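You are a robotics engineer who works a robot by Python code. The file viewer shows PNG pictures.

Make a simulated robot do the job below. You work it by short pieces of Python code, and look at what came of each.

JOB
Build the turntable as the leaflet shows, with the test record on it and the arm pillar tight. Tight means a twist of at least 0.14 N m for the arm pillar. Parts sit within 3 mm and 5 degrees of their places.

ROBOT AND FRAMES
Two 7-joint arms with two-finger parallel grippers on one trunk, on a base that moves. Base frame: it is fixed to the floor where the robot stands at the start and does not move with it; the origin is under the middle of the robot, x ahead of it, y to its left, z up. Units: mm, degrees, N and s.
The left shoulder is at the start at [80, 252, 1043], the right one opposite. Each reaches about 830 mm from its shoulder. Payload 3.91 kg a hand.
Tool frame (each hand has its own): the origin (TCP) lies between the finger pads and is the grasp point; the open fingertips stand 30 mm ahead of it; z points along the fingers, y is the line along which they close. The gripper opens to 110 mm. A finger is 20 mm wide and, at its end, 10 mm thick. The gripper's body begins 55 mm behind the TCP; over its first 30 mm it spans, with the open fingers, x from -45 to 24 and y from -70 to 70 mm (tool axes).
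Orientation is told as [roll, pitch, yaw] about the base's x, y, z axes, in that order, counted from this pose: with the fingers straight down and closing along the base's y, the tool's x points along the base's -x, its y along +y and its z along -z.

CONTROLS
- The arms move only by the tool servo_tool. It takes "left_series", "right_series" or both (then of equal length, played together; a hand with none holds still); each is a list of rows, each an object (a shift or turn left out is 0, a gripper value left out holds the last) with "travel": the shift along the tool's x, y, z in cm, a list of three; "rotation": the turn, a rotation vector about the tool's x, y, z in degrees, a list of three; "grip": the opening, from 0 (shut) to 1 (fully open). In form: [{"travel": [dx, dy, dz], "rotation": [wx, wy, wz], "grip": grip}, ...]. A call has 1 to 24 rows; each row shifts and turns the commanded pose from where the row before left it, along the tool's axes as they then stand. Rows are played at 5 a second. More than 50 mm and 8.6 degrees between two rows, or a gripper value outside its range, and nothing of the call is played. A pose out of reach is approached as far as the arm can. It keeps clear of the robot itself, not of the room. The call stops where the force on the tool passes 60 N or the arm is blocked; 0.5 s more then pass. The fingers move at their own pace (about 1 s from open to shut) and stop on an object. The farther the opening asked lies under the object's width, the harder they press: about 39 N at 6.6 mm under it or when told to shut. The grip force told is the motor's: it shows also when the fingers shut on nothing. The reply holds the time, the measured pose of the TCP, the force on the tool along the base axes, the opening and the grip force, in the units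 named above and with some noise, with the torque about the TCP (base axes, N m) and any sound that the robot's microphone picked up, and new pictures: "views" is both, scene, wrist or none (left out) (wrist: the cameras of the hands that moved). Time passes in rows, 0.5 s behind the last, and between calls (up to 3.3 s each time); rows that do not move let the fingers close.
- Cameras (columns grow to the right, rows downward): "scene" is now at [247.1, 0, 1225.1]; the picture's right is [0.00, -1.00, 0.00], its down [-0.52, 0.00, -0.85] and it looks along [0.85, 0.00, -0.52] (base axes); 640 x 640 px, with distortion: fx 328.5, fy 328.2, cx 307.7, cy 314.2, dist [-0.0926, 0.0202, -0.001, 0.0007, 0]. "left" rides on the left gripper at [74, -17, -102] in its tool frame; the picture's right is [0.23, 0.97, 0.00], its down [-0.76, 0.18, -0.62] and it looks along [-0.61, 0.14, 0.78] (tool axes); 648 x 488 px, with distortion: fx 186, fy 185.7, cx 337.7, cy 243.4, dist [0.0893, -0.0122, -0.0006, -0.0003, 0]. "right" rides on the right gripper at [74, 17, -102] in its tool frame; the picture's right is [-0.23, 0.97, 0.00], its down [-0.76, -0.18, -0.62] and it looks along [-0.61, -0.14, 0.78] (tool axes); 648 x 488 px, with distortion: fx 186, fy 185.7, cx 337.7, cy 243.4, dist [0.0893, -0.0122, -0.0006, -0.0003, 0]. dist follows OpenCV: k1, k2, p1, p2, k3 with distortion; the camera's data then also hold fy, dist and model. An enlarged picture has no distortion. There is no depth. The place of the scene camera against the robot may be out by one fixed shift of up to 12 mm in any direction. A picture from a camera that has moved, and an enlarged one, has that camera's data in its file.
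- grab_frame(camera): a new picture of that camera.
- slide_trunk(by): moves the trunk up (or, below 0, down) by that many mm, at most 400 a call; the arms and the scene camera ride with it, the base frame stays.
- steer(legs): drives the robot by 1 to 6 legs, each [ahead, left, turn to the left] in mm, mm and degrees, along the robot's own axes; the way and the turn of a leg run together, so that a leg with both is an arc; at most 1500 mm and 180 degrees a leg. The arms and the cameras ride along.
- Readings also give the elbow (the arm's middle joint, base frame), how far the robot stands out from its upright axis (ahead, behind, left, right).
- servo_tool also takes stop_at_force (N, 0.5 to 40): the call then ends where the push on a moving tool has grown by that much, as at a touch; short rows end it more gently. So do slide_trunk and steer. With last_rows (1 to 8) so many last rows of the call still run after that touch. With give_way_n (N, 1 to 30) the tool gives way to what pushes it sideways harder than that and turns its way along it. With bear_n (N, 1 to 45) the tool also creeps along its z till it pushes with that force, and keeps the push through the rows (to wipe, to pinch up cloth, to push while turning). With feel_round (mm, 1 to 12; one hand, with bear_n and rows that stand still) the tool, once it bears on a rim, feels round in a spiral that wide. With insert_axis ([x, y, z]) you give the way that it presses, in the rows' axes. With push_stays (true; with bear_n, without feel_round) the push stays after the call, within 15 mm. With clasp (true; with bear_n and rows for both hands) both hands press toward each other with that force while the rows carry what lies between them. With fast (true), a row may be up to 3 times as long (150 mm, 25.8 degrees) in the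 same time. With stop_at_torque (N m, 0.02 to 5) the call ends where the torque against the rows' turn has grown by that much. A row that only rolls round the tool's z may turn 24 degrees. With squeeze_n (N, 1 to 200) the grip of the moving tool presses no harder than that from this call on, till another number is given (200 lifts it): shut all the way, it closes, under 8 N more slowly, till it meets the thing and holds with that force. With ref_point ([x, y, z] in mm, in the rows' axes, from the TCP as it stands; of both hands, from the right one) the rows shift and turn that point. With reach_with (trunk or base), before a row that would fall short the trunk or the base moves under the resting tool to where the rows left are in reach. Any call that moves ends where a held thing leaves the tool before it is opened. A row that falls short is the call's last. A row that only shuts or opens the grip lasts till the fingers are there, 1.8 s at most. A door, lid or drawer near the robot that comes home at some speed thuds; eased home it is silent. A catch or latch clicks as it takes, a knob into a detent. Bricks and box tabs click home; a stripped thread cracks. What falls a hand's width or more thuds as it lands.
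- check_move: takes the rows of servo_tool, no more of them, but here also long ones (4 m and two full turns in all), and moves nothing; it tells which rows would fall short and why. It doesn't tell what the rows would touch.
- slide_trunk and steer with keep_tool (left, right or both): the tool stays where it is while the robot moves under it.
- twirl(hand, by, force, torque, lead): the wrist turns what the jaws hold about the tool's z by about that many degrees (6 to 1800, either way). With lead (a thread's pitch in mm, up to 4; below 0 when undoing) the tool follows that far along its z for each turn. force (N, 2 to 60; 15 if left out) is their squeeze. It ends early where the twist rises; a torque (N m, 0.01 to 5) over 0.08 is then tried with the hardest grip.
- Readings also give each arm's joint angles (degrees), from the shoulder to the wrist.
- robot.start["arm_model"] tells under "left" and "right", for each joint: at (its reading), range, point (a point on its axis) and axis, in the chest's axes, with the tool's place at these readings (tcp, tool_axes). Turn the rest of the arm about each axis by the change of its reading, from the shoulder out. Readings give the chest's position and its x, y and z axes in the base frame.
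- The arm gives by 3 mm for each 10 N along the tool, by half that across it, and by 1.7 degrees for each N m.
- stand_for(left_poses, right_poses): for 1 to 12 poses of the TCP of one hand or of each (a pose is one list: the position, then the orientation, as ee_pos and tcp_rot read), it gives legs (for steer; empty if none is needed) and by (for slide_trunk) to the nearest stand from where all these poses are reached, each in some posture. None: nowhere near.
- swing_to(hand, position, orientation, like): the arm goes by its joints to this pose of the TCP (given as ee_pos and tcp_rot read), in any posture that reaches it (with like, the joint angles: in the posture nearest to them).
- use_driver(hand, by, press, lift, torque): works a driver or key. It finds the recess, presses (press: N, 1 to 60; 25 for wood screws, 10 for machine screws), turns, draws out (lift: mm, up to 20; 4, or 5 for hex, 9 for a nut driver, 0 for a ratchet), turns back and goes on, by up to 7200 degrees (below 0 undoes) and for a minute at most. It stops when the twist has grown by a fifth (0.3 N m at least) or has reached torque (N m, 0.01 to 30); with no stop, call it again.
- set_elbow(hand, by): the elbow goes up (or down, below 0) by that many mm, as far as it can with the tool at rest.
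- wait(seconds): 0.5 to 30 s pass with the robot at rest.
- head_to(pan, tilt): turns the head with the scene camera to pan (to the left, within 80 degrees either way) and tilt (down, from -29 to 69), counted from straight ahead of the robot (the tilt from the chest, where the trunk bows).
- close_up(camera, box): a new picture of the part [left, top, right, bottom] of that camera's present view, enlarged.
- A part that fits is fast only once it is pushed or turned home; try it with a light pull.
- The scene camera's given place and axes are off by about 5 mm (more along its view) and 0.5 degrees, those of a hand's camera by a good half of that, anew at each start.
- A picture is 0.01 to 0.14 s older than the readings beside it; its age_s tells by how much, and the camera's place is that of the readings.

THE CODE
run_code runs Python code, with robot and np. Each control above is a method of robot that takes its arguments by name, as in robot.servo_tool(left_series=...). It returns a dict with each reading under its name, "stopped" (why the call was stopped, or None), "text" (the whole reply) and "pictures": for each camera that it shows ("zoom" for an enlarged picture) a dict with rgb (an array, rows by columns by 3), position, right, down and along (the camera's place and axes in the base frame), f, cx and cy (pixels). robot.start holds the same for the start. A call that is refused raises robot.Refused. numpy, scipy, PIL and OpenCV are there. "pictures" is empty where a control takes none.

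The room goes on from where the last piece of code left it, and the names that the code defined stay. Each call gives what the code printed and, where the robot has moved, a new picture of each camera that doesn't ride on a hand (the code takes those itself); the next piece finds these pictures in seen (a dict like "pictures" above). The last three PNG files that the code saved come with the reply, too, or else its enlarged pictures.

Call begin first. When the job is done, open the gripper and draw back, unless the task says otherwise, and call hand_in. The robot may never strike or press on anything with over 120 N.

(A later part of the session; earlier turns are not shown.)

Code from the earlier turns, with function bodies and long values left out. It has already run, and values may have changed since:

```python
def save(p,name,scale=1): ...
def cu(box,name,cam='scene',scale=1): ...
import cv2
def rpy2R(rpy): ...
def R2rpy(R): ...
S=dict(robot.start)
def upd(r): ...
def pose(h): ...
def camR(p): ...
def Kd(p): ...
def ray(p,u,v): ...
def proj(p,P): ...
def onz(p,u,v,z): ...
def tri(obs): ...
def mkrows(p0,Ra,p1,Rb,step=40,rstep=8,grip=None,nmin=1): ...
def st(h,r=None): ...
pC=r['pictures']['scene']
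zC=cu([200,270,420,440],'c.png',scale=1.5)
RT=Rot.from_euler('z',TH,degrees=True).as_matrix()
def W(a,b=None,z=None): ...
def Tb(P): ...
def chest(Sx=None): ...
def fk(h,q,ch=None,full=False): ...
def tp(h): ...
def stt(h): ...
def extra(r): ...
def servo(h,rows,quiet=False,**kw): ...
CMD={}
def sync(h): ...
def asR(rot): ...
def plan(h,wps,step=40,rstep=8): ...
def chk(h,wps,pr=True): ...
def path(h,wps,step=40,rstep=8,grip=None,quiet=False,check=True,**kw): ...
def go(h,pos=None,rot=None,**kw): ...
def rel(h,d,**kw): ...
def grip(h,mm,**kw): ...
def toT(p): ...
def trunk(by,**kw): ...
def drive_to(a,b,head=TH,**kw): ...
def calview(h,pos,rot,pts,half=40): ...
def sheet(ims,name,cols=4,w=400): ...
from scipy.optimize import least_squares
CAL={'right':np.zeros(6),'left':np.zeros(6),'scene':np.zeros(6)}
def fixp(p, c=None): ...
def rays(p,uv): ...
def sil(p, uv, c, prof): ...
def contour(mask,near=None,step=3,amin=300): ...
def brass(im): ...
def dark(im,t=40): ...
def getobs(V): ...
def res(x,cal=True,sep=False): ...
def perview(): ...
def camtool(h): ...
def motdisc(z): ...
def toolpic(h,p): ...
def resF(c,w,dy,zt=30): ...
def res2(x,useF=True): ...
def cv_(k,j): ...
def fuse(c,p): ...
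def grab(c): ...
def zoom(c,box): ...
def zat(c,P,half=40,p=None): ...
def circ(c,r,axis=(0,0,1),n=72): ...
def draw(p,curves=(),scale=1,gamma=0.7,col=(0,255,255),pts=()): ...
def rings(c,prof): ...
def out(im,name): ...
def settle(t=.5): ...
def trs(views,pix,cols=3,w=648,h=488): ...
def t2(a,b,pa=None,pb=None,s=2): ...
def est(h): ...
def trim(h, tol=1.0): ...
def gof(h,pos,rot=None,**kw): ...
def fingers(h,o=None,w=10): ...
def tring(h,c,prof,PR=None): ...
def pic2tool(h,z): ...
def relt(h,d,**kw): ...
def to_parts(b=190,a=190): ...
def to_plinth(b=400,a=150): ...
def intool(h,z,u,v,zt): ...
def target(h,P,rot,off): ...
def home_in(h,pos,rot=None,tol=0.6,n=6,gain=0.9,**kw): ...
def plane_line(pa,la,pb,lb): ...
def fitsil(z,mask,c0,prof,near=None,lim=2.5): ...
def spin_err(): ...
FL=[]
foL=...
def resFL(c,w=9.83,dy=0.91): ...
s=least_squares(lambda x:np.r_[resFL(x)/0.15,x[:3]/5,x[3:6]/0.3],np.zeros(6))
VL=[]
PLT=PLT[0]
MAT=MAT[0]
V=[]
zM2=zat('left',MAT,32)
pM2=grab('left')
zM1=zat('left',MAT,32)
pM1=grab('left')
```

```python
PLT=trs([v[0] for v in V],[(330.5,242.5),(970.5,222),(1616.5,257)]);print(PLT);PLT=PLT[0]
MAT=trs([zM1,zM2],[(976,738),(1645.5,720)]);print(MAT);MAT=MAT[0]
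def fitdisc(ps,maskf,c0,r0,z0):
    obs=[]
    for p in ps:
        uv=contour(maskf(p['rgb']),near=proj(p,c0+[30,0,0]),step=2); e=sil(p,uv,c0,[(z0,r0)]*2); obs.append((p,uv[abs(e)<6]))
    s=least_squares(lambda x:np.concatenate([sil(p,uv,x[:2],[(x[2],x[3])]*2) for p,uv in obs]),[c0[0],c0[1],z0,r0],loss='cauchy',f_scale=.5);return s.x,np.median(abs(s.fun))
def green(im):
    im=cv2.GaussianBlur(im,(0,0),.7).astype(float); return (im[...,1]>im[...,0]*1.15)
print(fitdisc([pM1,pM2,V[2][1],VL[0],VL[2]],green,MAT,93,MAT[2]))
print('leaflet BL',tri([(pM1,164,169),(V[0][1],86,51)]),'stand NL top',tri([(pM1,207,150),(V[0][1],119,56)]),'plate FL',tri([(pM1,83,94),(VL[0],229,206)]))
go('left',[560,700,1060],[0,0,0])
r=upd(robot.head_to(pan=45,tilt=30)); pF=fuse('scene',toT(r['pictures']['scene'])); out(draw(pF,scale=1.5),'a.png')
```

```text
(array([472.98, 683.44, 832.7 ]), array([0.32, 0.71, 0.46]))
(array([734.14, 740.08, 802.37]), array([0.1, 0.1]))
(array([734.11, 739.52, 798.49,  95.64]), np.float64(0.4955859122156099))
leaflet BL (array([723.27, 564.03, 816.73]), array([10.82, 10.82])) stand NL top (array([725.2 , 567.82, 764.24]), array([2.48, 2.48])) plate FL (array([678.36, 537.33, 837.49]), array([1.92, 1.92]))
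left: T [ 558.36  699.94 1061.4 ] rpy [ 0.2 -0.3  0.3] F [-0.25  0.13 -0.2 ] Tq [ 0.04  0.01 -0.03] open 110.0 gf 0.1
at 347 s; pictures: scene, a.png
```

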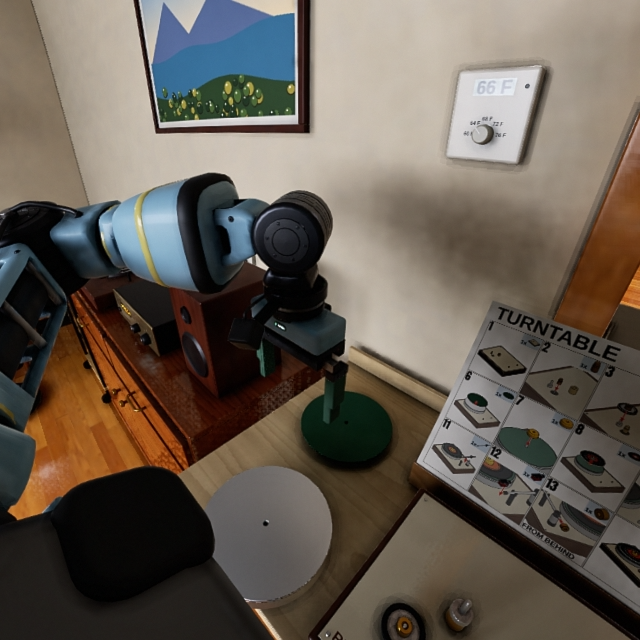

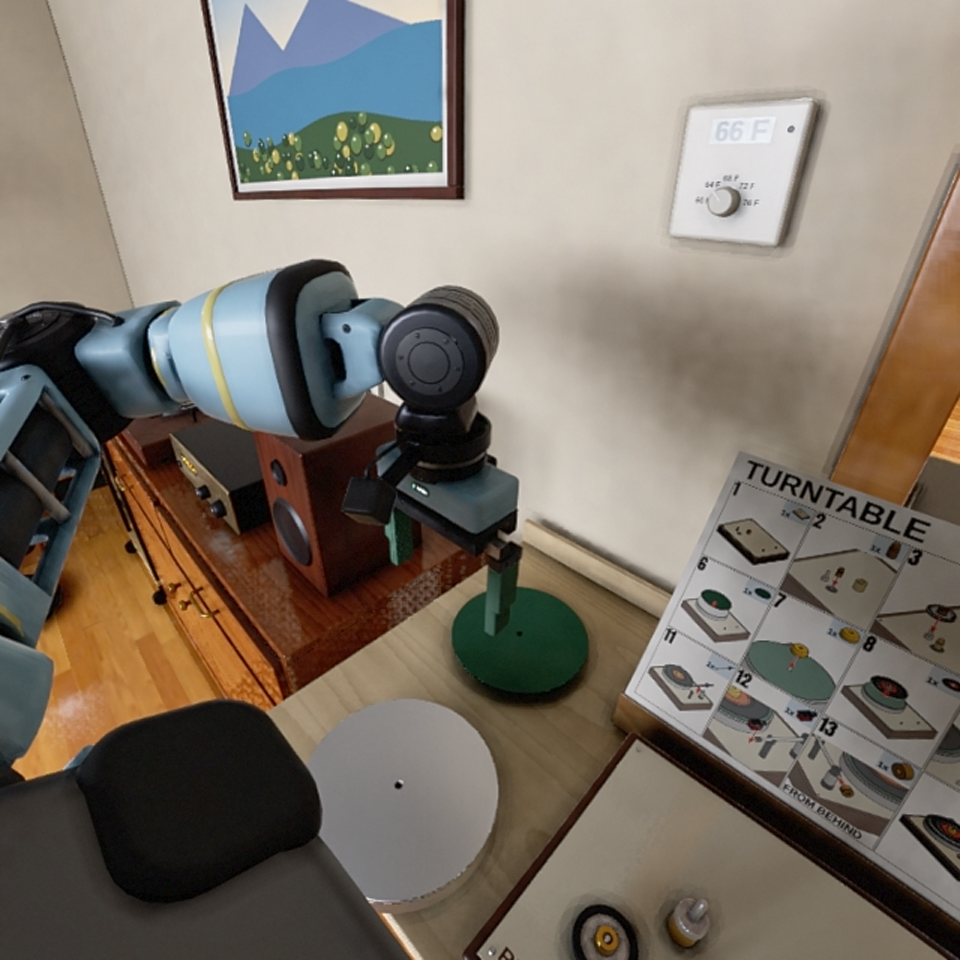

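```python
pCf=fuse('scene',toT(pC))
sp=tri([(pF,219,399),(pCf,243,284)]);print('speaker bottom near',sp)
o,D=ray(pCf,236,203);print('top',o+D*((sp[0][1]-o[1])/D[1]))
print('rear',onz(pCf,292,270,sp[0][2]),'dresser corner',tri([(pF,191,439),(pCf,215,306)]))
print('leaflet BL',tri([(pF,417,462),(pCf,372,313)]),'TL',tri([(pF,493,302),(pCf,433,190)]))
print('platter skirt',[ (uv,) for uv in proj(fuse('scene',toT(zC)),[[473-70,683-71,832],[473-70,683-71,804]])])
out(draw(fuse('scene',toT(zC)),[circ([PLT[0]+1,PLT[1]+2,zz],100) for zz in(832,802)]+[circ([MAT[0],MAT[1],zz],95) for zz in(802,)],1.5),'a.png')
def basepose(P,rot):
    return [*W(P),*R2rpy(RT@asR(rot))]
r=robot.stand_for(left_poses=[basepose([473,777,838],[0,0,-90]),basepose([556,519,885],[0,0,-90]),basepose([556,519,960],[0,0,-90])],right_poses=[basepose([473,590,838],[0,0,-90]),basepose([556,331,885],[0,0,-90]),basepose([473,590,960],[0,0,-90])]);print(r['text'])
```

```text
speaker bottom near (array([587.92, 999.19, 798.4 ]), array([2.02, 2.02]))
top [ 593.49  999.19 1044.97]
rear [ 776.56 1001.43  798.4 ] dresser corner (array([485.82, 971.33, 766.12]), array([4.7, 4.7]))
leaflet BL (array([722.31, 578.96, 842.84]), array([1.97, 1.97])) TL (array([ 870.22,  572.11, 1108.21]), array([2.46, 2.46]))
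platter skirt [(array([134.62, 327.39]),), (array([138.45, 359.3 ]),)]
legs: [[0.0, 75.0, 0.0]]
by: 0.0
at 347 s; pictures: scene, a.png
```

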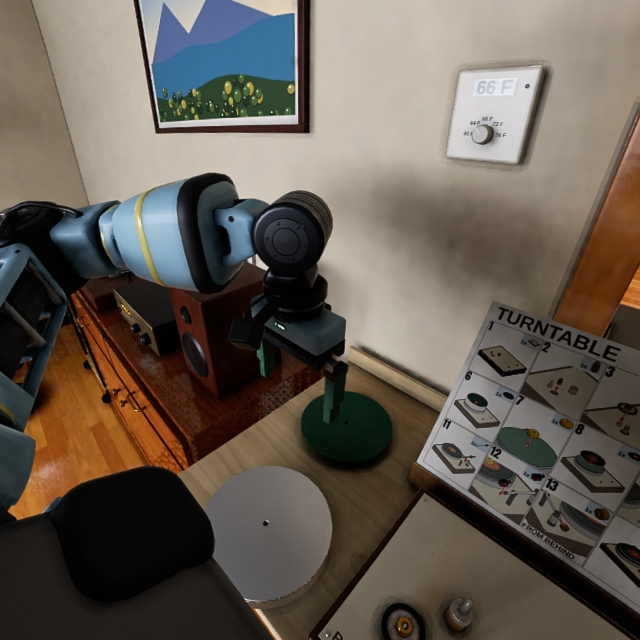

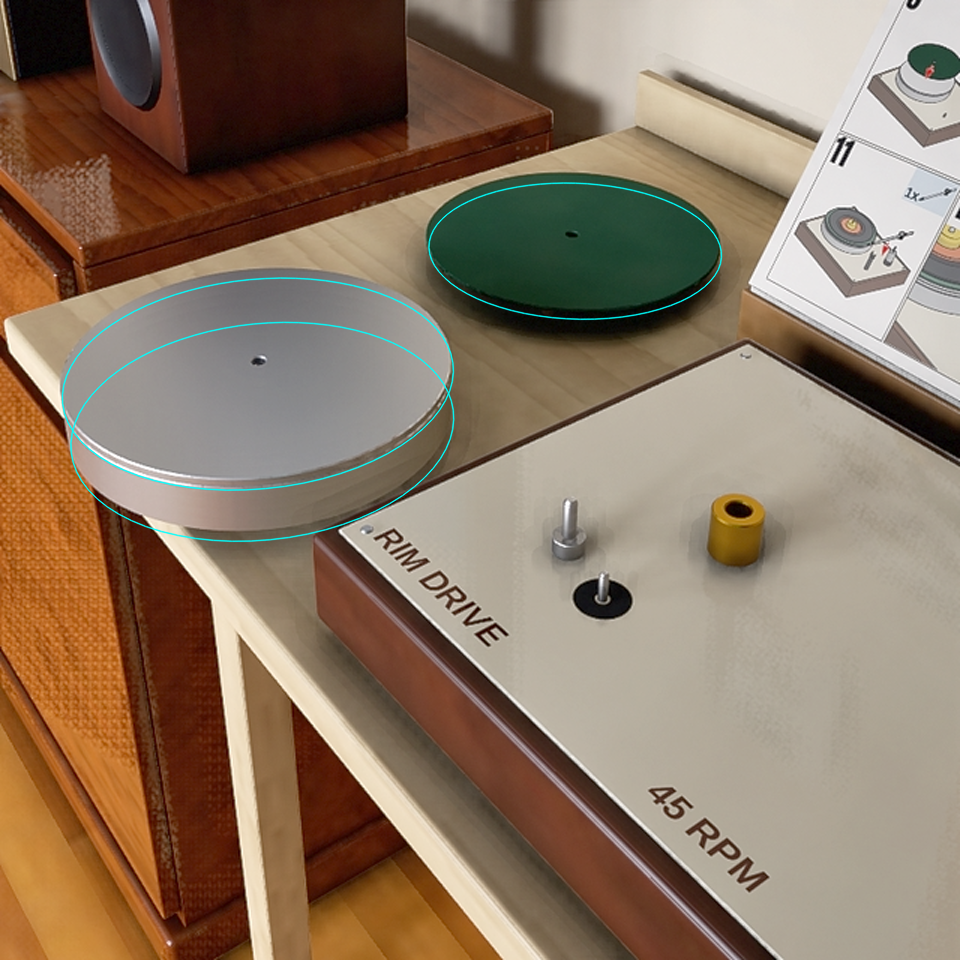

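```python
go('left',[540,620,1020],[0,0,-45],quiet=True)
go('right',[540,200,1020],[0,0,-45],grip=1,quiet=True)
drive_to(130,540)
r=upd(robot.head_to(pan=5,tilt=52))
Y=[0,0,-90]
chk('left',[([473,785,920],Y),([473,785,843],Y),([473,777,960],Y),([556,519,960],Y),([556,519,887],Y)])
chk('right',[([473,582,920],Y),([473,582,843],Y),([473,590,960],Y),([556,331,960],Y),([556,331,887],Y)])
go('left',[473,785,920],Y)
go('right',[473,582,920],Y)
print(S['left_joint angles'],Tb(S['left_elbow']),S['right_joint angles'],Tb(S['right_elbow']))
settle()
out(draw(grab('right'),[circ(PLT,100)],1.5),'a.png')
```

```text
robot at [128.47 541.65   0.  ] -18.8 None stands out [438.0, 285.0, 581.0, 551.0]
every row is in reach
every row is in reach
left: T [472.53 786.9  919.1 ] rpy [  0.    0.  -90.3] F [-0.66 -0.22  0.2 ] Tq [ 0.   -0.01  0.  ] open 110.0 gf 0.0 
right: T [474.92 581.23 922.1 ] rpy [ -0.2   0.1 -90.3] F [-0.47 -0.16  0.1 ] Tq [-0.04 -0.01  0.01] open 109.8 gf 0.0 
[123.4, 61.8, -108.7, 137.6, 84.1, -79.4, -14.1] [ 369.15 1070.03 1167.8 ] [115.1, 6.8, -97.1, 111.0, -92.6, 83.3, 14.5] [ 523.23  279.57 1147.3 ]
at 358 s; pictures: scene, a.png
```

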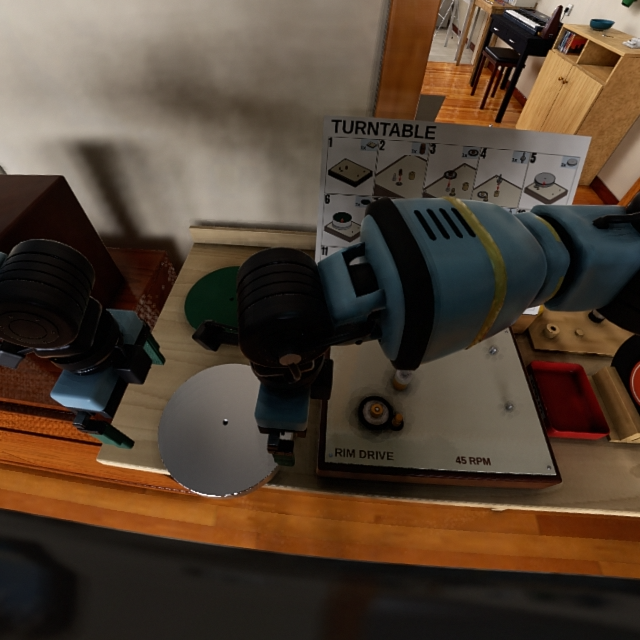

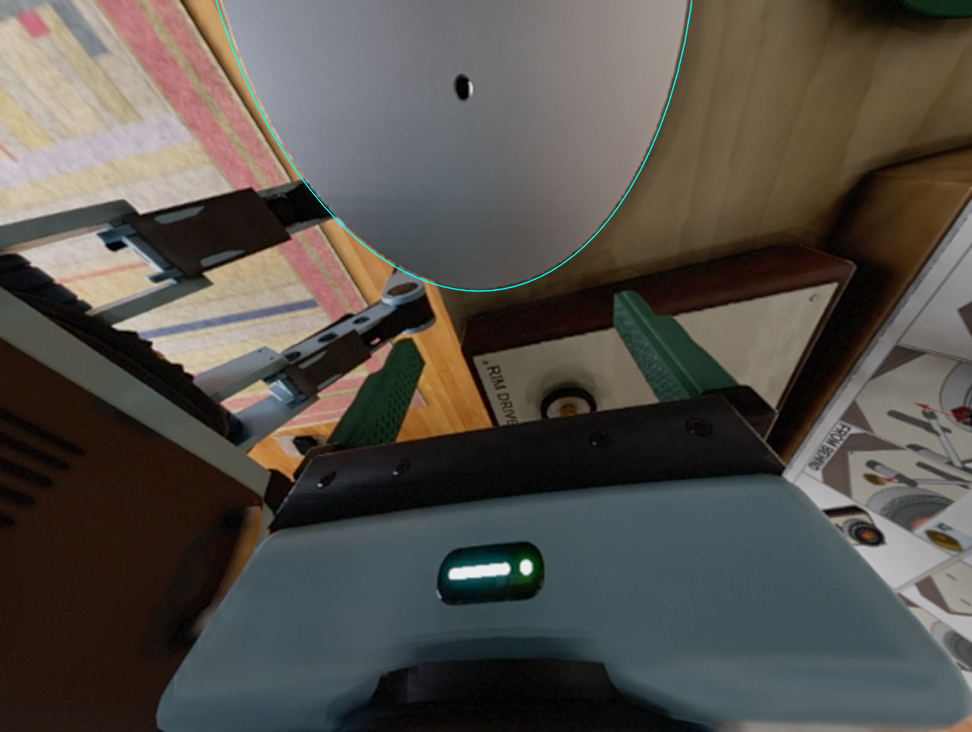

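```python
def holefit(z,c0,zz,thr=None,r0=3.7):
    g=cv2.GaussianBlur(z['rgb'],(0,0),1).max(2)
    uv0=proj(z,c0); 
    thr=thr or 0.45*np.median(g)
    uv=contour(g<thr,near=uv0,step=1,amin=100)
    return uv
za=zat('right',PLT,32)
go('right',[473,640,930],Y,quiet=True);settle();zb=zat('right',PLT,32)
go('right',[473,582,900],Y,quiet=True);settle()
sheet([draw(z,[circ(PLT,4.6)]) for z in(za,zb)],'a.png',2,648)
```

```text
at 361 s; pictures: scene, a.png
```

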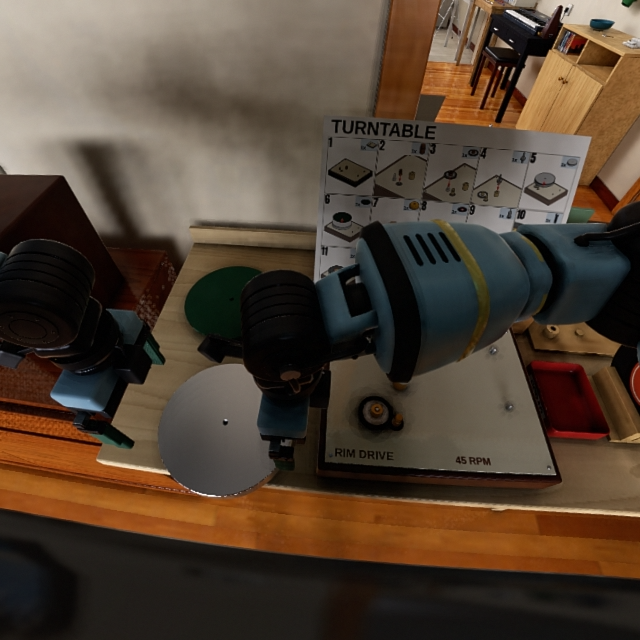

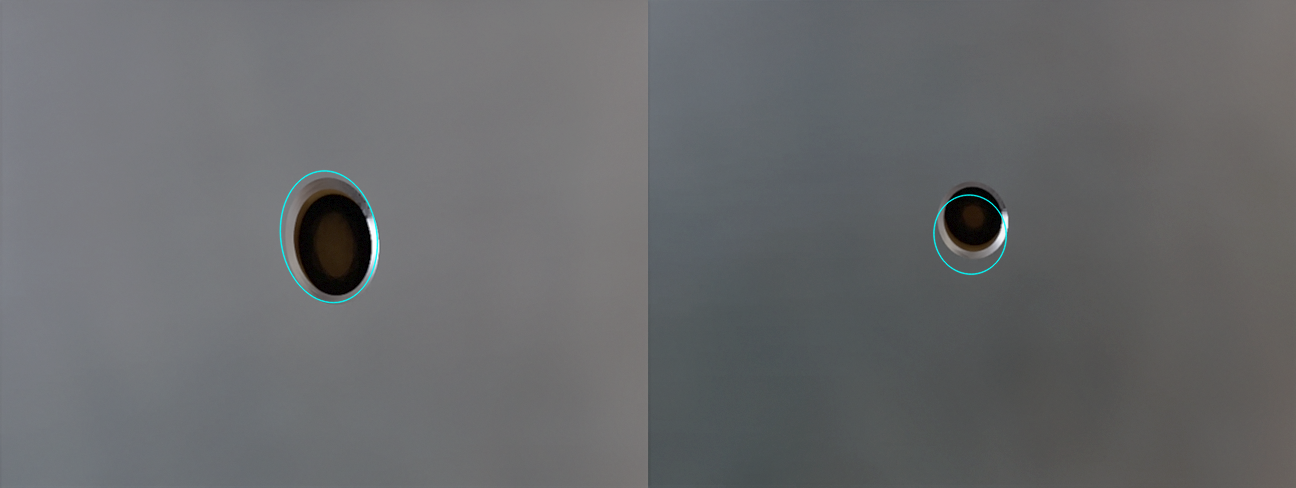

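```python
print(tri([(za,333,239),(zb,325,220)]))
PLT=np.array([473.2,684.0,831.5])
go('right',[PLT[0],PLT[1]-100,842],Y,step=10,stop_at_force=5);settle();home_in('right',[PLT[0],PLT[1]-99,841.5],Y,tol=1,n=3,stop_at_force=5)
go('left',[PLT[0],PLT[1]+100,842],Y,step=10,stop_at_force=5);settle();home_in('left',[PLT[0],PLT[1]+99,841.5],Y,tol=1,n=3,stop_at_force=5)
sheet([draw(grab(h),[circ(PLT,100)]) for h in('left','right')],'a.png',2,900)
```

```text
(array([473.06, 683.86, 826.67]), array([0.24, 0.24]))
right: T [473.11 584.1  841.4 ] rpy [ -0.2   0.1 -90.3] F [ 0.19 -0.57  0.  ] Tq [0.03 0.01 0.  ] open 109.8 gf 0.0 
home_in 2 err [ 0.83 -0.39  0.35] [ -0.16   0.03 -89.72]
left: T [472.63 784.72 841.3 ] rpy [  0.    0.  -89.9] F [ 0.13  0.25 -0.7 ] Tq [ 0.02  0.02 -0.01] open 110.0 gf 0.1 
home_in 1 err [-0.31  0.1  -0.56] [  0.02  -0.06 -90.29]
at 372 s; pictures: scene, a.png
```

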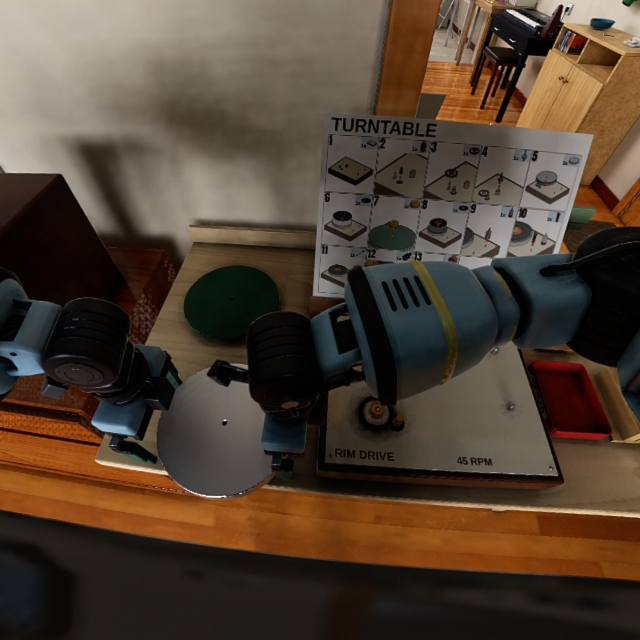

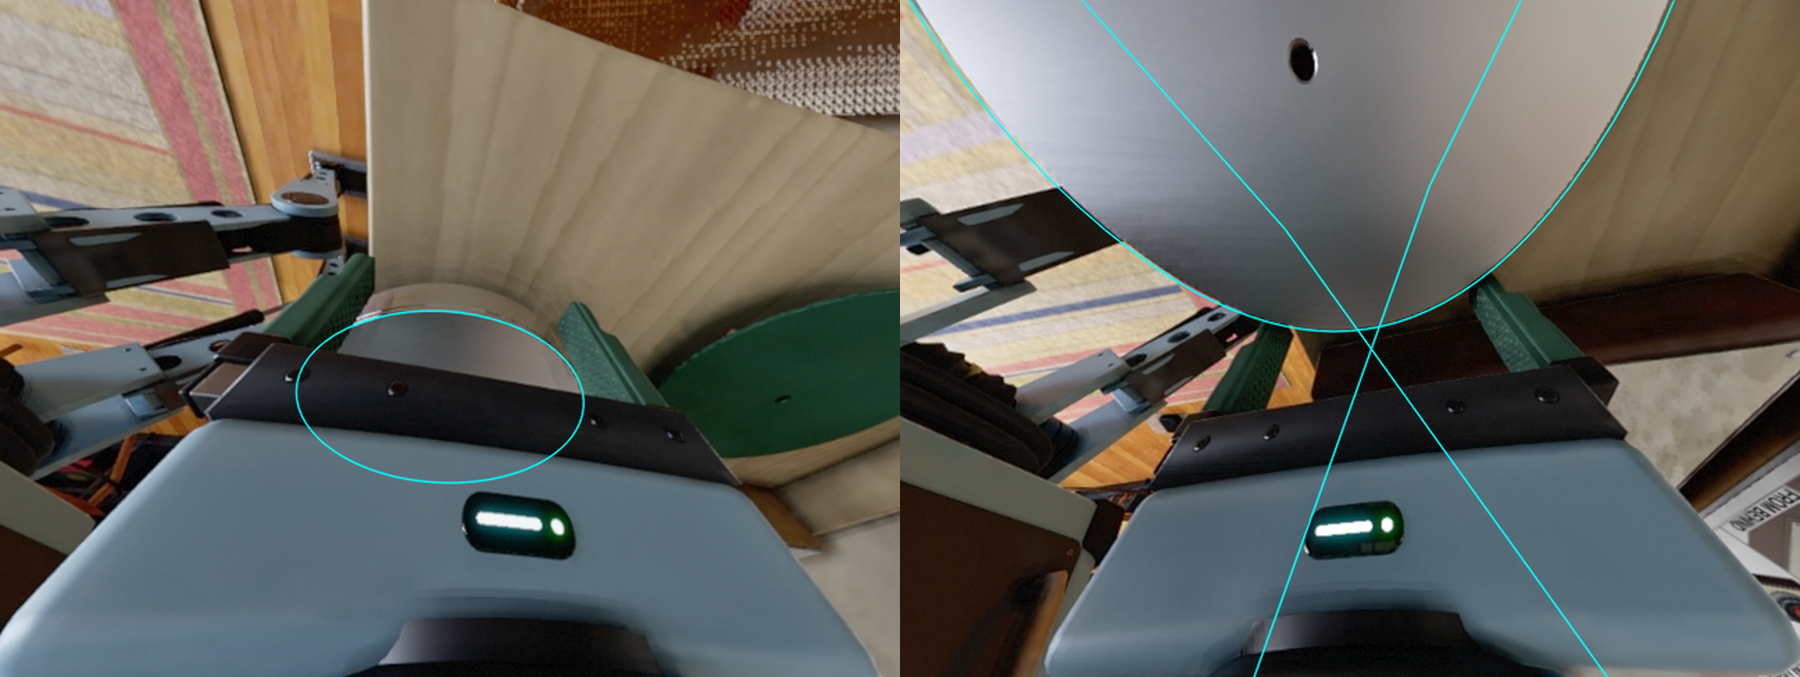

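```python
def both(dl,dr=None,step=10,nmin=1,tail=0,quiet=False,**kw):
    dl=np.array(dl,float);dr=dl if dr is None else np.array(dr,float)
    n=int(max(nmin,np.ceil(max(np.linalg.norm(dl),np.linalg.norm(dr))/step)))
    assert n+tail<=24
    ser={}
    for h,d in(('left',dl),('right',dr)):
        R=tp(h)[1] if 'clasp' in kw else CMD[h][1]
        ser[h+'_series']=[{'travel':(R.T@d/n/10).tolist()}]*n+[{}]*tail
    r=upd(robot.servo_tool(**ser,**kw)); extra(r)
    for h,d in(('left',dl),('right',dr)):
        if r['stopped'] or 'bear_n' in kw: sync(h)
        else: CMD[h]=(CMD[h][0]+d,CMD[h][1])
        if not quiet: stt(h)
    return r
both([0,-4,0],[0,4,0],step=1,tail=2)
r=both([0,0,0],nmin=8,bear_n=12,clasp=True,ref_point=[94,0,10])
settle(1);stt('left');stt('right')
sheet([draw(grab(h),[circ(PLT,100)]) for h in('left','right')],'a.png',2,900)
```

```text
left: T [474.63 779.69 840.9 ] rpy [  0.   -0.1 -90.4] F [-1.07 -0.25  0.3 ] Tq [ 0.02 -0.   -0.01] open 110.0 gf 0.1 
right: T [474.3  589.67 841.3 ] rpy [ -0.2   0.1 -89.8] F [-0.47 -0.47 -0.3 ] Tq [-0.    0.01  0.  ] open 109.8 gf 0.0 
left: T [472.86 777.41 841.8 ] rpy [  0.    0.6 -90.1] F [ 0.97 10.97  1.1 ] Tq [ 0.17  0.   -0.01] open 110.0 gf 0.1 
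right: T [474.24 590.18 839.8 ] rpy [ -0.1  -0.6 -89.2] F [ -0.97 -12.24   3.2 ] Tq [-0.16  0.01  0.19] open 109.8 gf 0.2 
left: T [472.86 777.41 841.8 ] rpy [  0.1   0.6 -90.1] F [ 0.81 11.13  1.3 ] Tq [ 0.15 -0.   -0.03] open 110.0 gf 0.0 
right: T [474.11 590.24 839.8 ] rpy [ -0.1  -0.6 -89.3] F [ -0.18 -12.71   2.5 ] Tq [-0.19  0.02  0.15] open 109.8 gf 0.6
at 376 s; pictures: scene, a.png
```

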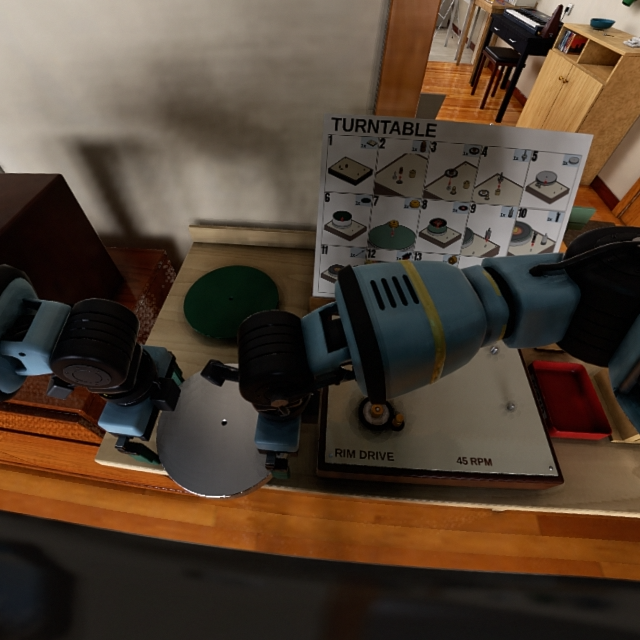

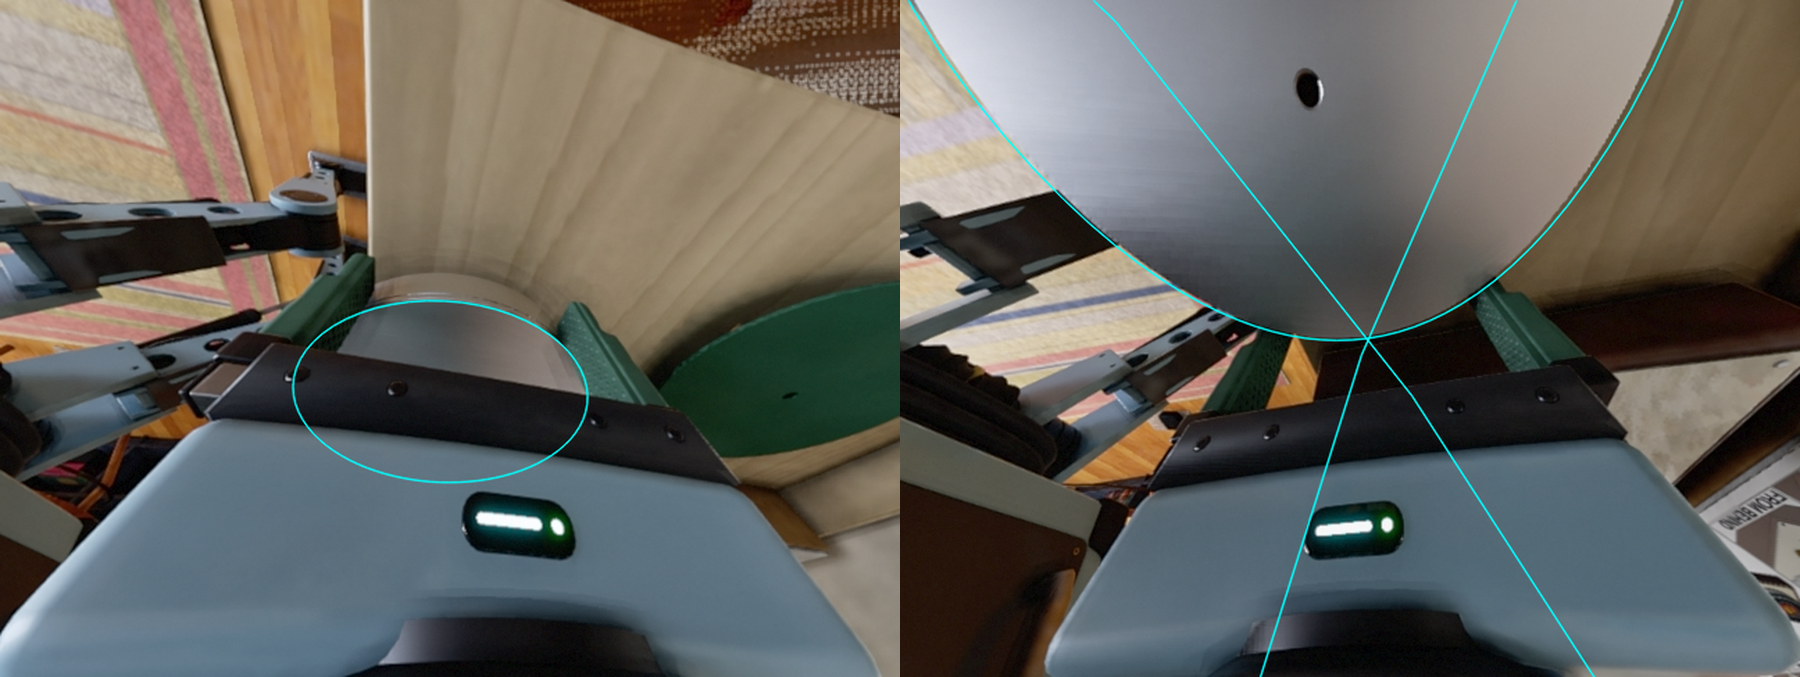

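```python
def carry(d,F,step=10,tail=2,rot=None,refx=94,**kw):
    R=rpy2R(rot or Y); d=np.array(d,float); n=int(max(1,np.ceil(np.linalg.norm(d)/step)))
    rows=[{'travel':(R.T@d/n/10).tolist()}]*n+[{}]*tail
    r=upd(robot.servo_tool(left_series=rows,right_series=rows,bear_n=F,clasp=True,ref_point=[refx,0,10],**kw));extra(r)
    sync('left');sync('right');stt('left');stt('right'); return r
def holepic(c0,half=36):
    z=zat('right',c0,half);return z
z0=holepic(PLT)
carry([0,0,0],18,tail=3)
carry([0,0,8],18,step=2,tail=4)
settle(1.5);stt('left');stt('right')
z1=zoom('right',[260,20,350,100]);
def ht(z,u,v,zt): return intool('right',z,u,v,zt)
sheet([draw(z0),draw(z1)],'a.png',2,648)
```

```text
left: T [472.76 777.38 841.8 ] rpy [  0.    1.1 -90.2] F [ 1.15 18.31  3.6 ] Tq [ 0.28  0.03 -0.04] open 110.0 gf 0.0 
right: T [474.18 590.37 839.8 ] rpy [ -0.2  -1.1 -89.4] F [ -2.57 -18.79   3.8 ] Tq [-0.27 -0.03  0.21] open 109.8 gf 0.8 
left: T [474.25 777.67 848.1 ] rpy [  0.1   1.2 -90.3] F [-0.62 16.35 -2.4 ] Tq [ 0.26 -0.1  -0.16] open 110.0 gf 0.2 
right: T [474.24 592.07 846.8 ] rpy [ -0.2  -1.1 -89.6] F [  0.15 -17.14  -3.3 ] Tq [-0.29  0.06  0.13] open 109.8 gf 1.1 
left: T [474.06 777.92 848.  ] rpy [  0.1   1.2 -90.2] F [-0.52 16.7  -4.  ] Tq [ 0.25 -0.01 -0.14] open 110.0 gf 0.2 
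right: T [474.14 592.36 846.8 ] rpy [ -0.2  -1.1 -89.6] F [ -0.14 -17.55  -2.5 ] Tq [-0.28 -0.    0.11] open 109.8 gf 0.8
at 380 s; pictures: scene, a.png
```

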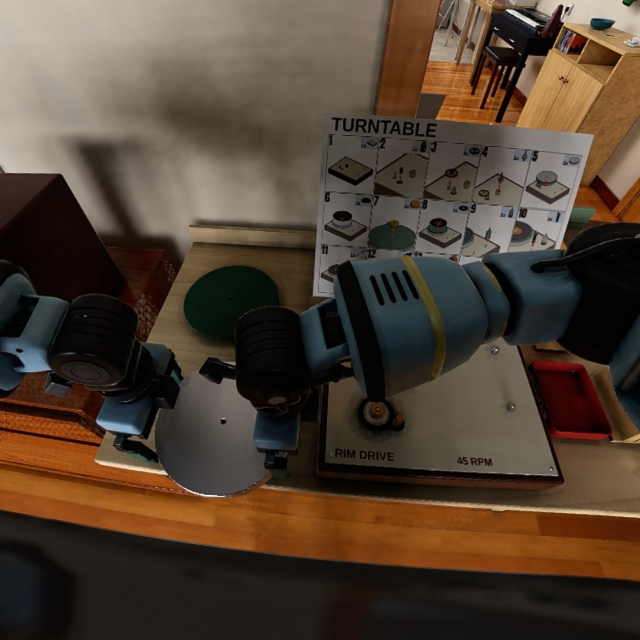

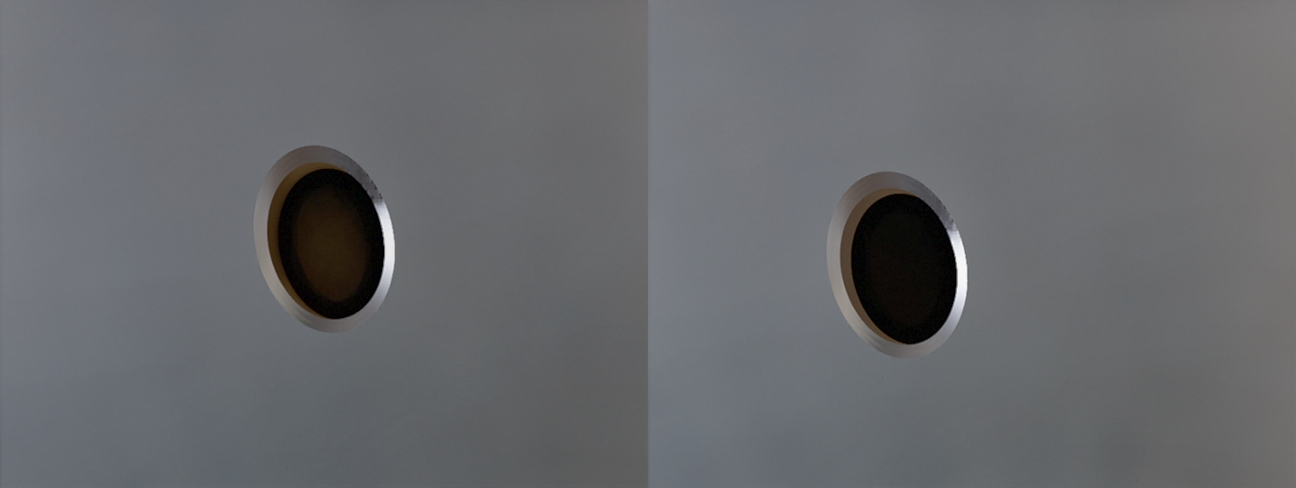

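```python
HB=[260,20,350,100]
carry([0,0,45],18,step=5)
z2=zoom('right',HB)
carry([0,0,67],18,step=8)
settle(1)
z3=zoom('right',HB)
sheet([draw(z1),draw(z2),draw(z3)],'a.png',3,500)
```

```text
left: T [473.71 777.38 891.9 ] rpy [  0.    1.1 -90.2] F [-0.08 17.27 -3.6 ] Tq [ 0.31 -0.   -0.04] open 110.0 gf 0.5 
right: T [474.46 591.41 890.8 ] rpy [ -0.3  -1.1 -89.5] F [ -1.02 -17.43  -3.1 ] Tq [-0.34  0.02  0.14] open 109.8 gf 0.9 
left: T [473.05 777.16 959.6 ] rpy [  0.   1. -90.] F [ 0.8  17.14 -3.3 ] Tq [0.3  0.02 0.05] open 110.0 gf 0.9 
right: T [474.97 591.16 958.3 ] rpy [ -0.2  -1.2 -89.5] F [ -1.37 -17.33  -4.1 ] Tq [-0.32  0.03  0.19] open 109.8 gf 1.3
at 386 s; pictures: scene, a.png
```

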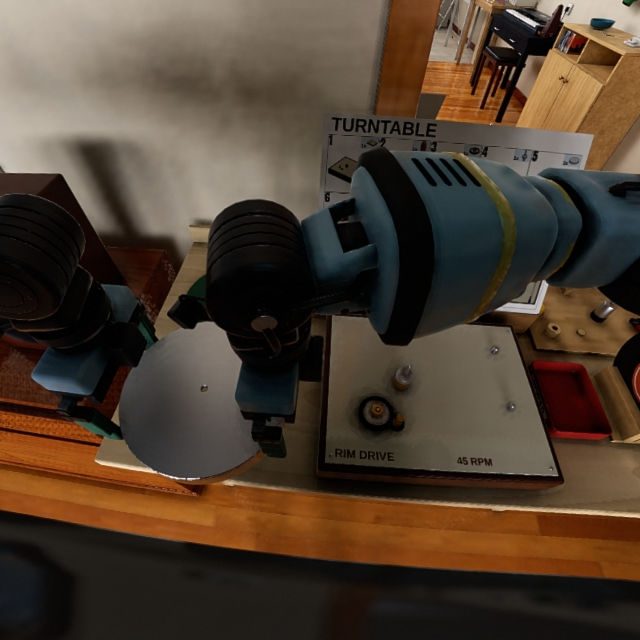

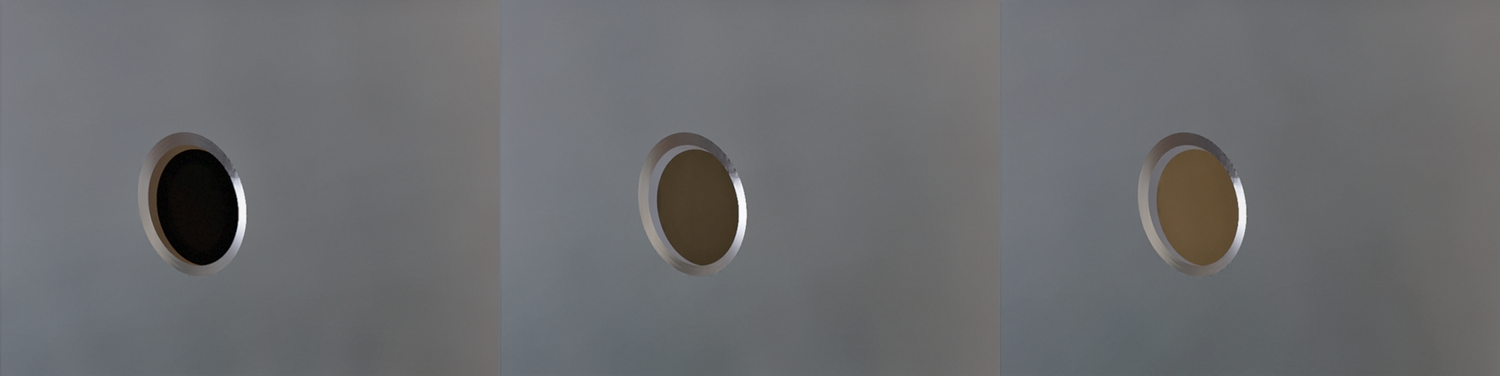

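```python
def holew(z,u,v,zt):
    Ht=intool('right',z,u,v,zt); P,R=pic2tool('right',z); return P+R@Ht,Ht
H,Ht=holew(z3,249,265,10.5);print(H,Ht)
TIP=np.array([556.3,425.15,900.2])
d=np.r_[TIP[:2]-H[:2],0]
carry(d,18,step=14)
settle(1)
z4=zoom('right',HB);H,Ht=holew(z4,249,265,10.5);print(H)
out(draw(z4,[circ(TIP,3.5),circ([TIP[0],TIP[1],H[2]],4.6)],1.5),'a.png')
```

```text
[473.32 684.89 946.27] [93.38 -0.76 10.5 ]
left: T [554.5  482.06 961.5 ] rpy [  0.3  -1.2 -90. ] F [-2.79  8.66  0.7 ] Tq [-1.04 -0.26  0.15] open 110.0 gf 0.1 
right: T [556.78 365.24 959.5 ] rpy [ -0.5   1.6 -90.8] F [ 3.17 -7.9   1.  ] Tq [ 1.    0.25 -0.36] open 109.8 gf 0.1 
[558.03 458.27 952.09]
at 392 s; pictures: scene, a.png
```

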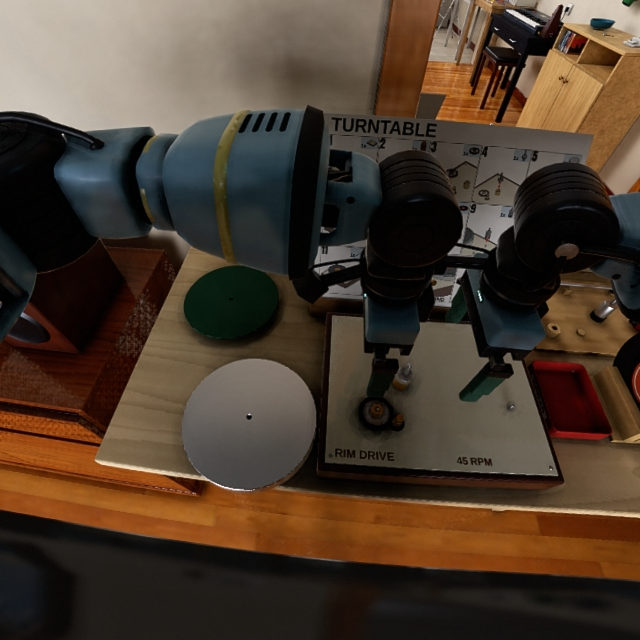

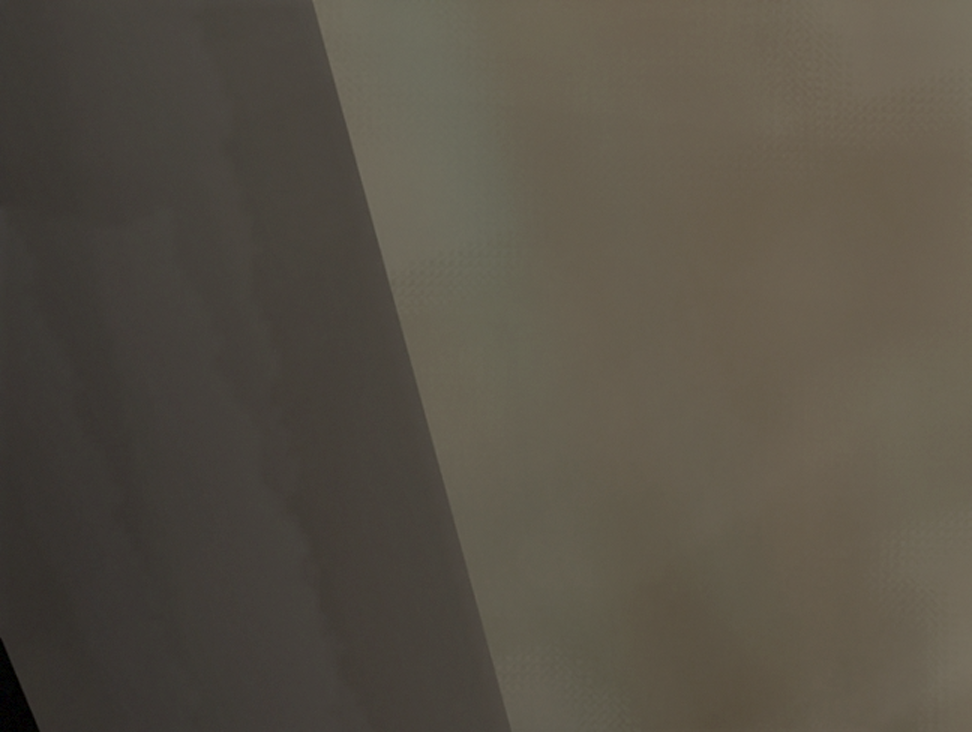

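```python
print(S['text'])
sync('left');sync('right')
both([0,45,0],[0,-35,0],step=8,tail=1)
go('left',[556,560,970],Y);go('right',[556,320,970],Y)
zs=zat('scene',[480,660,820],85);out(draw(zs,scale=1.5),'a.png')
```

```text
clock: 392.2
left_ee_pos: [678.9, 281.4, 961.4]
left_tcp_rot: [0.4, -1.4, -108.6]
left_ft_force: [1.0, 8.0, 0.4]
left_mean force: [0.89, 8.74, 0.4]
left_ft_torque: [-0.99, 0.04, 0.15]
left_opening: 110.0
left_gripper_force: 0.0
left_joint angles: [119.6, 5.3, -94.1, 95.2, 93.3, -84.5, -0.2]
left_elbow: [745.9, 586.9, 1171.0]
right_ee_pos: [644.6, 169.1, 960.5]
right_tcp_rot: [-0.5, 1.6, -109.3]
right_ft_force: [0.0, -8.4, -1.0]
right_mean force: [-0.61, -8.8, -0.31]
right_ft_torque: [0.94, -0.08, -0.35]
right_opening: 109.8
right_gripper_force: 0.1
right_joint angles: [116.9, 45.1, -91.5, 118.7, -88.5, 87.7, -15.6]
right_elbow: [444.8, -72.7, 1153.7]
trunk travel left (down, up): [-414.0, 100.0]
robot x, y, heading: [293.7, 473.3, -18.8]
stands out: [501.0, 286.0, 319.0, 530.0]
chest position: [332.7, 458.0, 1157.9]
chest axes: [[0.8549, -0.287, -0.4321], [0.3183, 0.948, 0.0], [0.4096, -0.1375, 0.9018]]
head pan, tilt: [5.1, 51.9]
left: T [555.05 524.21 961.5 ] rpy [  0.1   0.1 -90.2] F [-0.7   0.19  0.3 ] Tq [ 0.01 -0.01 -0.01] open 110.0 gf 0.2 
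right: T [557.45 333.62 960.6 ] rpy [ -0.1   0.1 -89.9] F [ 0.89 -0.13 -0.6 ] Tq [ 0.   -0.01 -0.01] open 109.8 gf 0.2 
left: T [557.07 557.57 971.4 ] rpy [ -0.7   1.5 -90.3] F [-0.69 -1.08 -0.2 ] Tq [ 0.    0.   -0.01] open 110.0 gf 0.0 
right: T [555.66 324.48 970.6 ] rpy [  0.5  -1.4 -89.2] F [-0.47  0.16  0.3 ] Tq [0. 0. 0.] open 109.8 gf 0.1
at 395 s; pictures: scene, a.png
```

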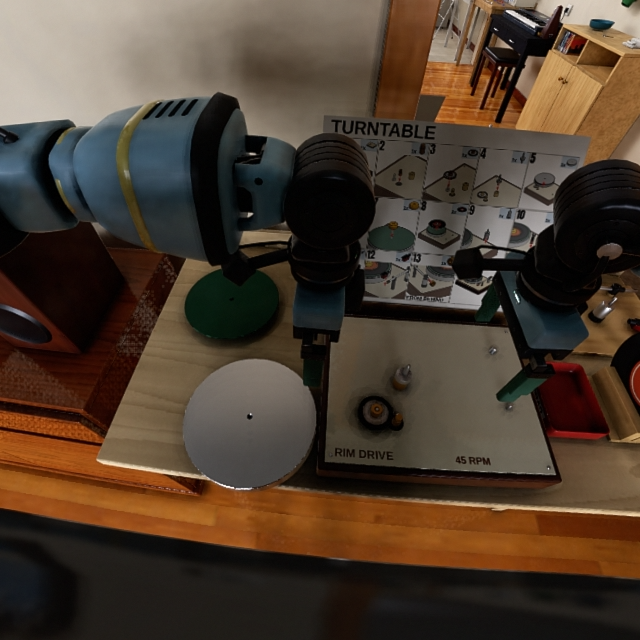

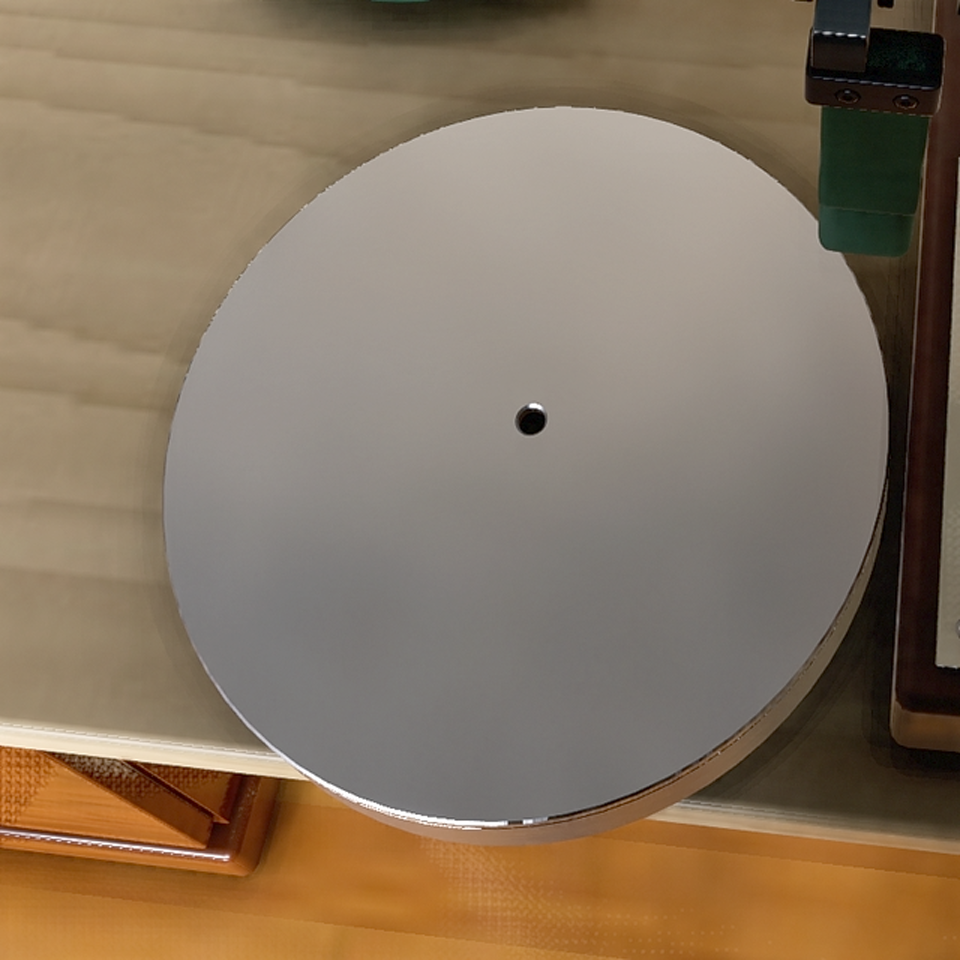

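```python
sync('left');sync('right')
go('left',[500,800,1000],Y);settle();sync('left');go('left',[480,800,1000],Y,quiet=True)
go('right',[490,560,930],Y);settle();sync('right');go('right',[490,570,930],Y,quiet=True);settle()
pa=grab('right');za=zat('right',[485,650,831],32)
go('right',[470,620,930],[0,0,-20],quiet=True);settle();pb=grab('right');zb=zat('right',[485,650,831],32)
sheet([draw(pa),draw(pb),draw(za),draw(zb)],'a.png',2,648)
```

```text
left: T [499.27 799.01 999.1 ] rpy [  0.2   0.1 -90.3] F [-0.44 -0.25  0.1 ] Tq [ 0.03 -0.01 -0.06] open 110.0 gf 0.0 
right: T [489.33 560.22 931.1 ] rpy [ -0.2  -0.4 -89.8] F [-0.16  0.16 -0.6 ] Tq [ 0.02 -0.    0.  ] open 109.8 gf 0.1
at 405 s; pictures: scene, a.png
```

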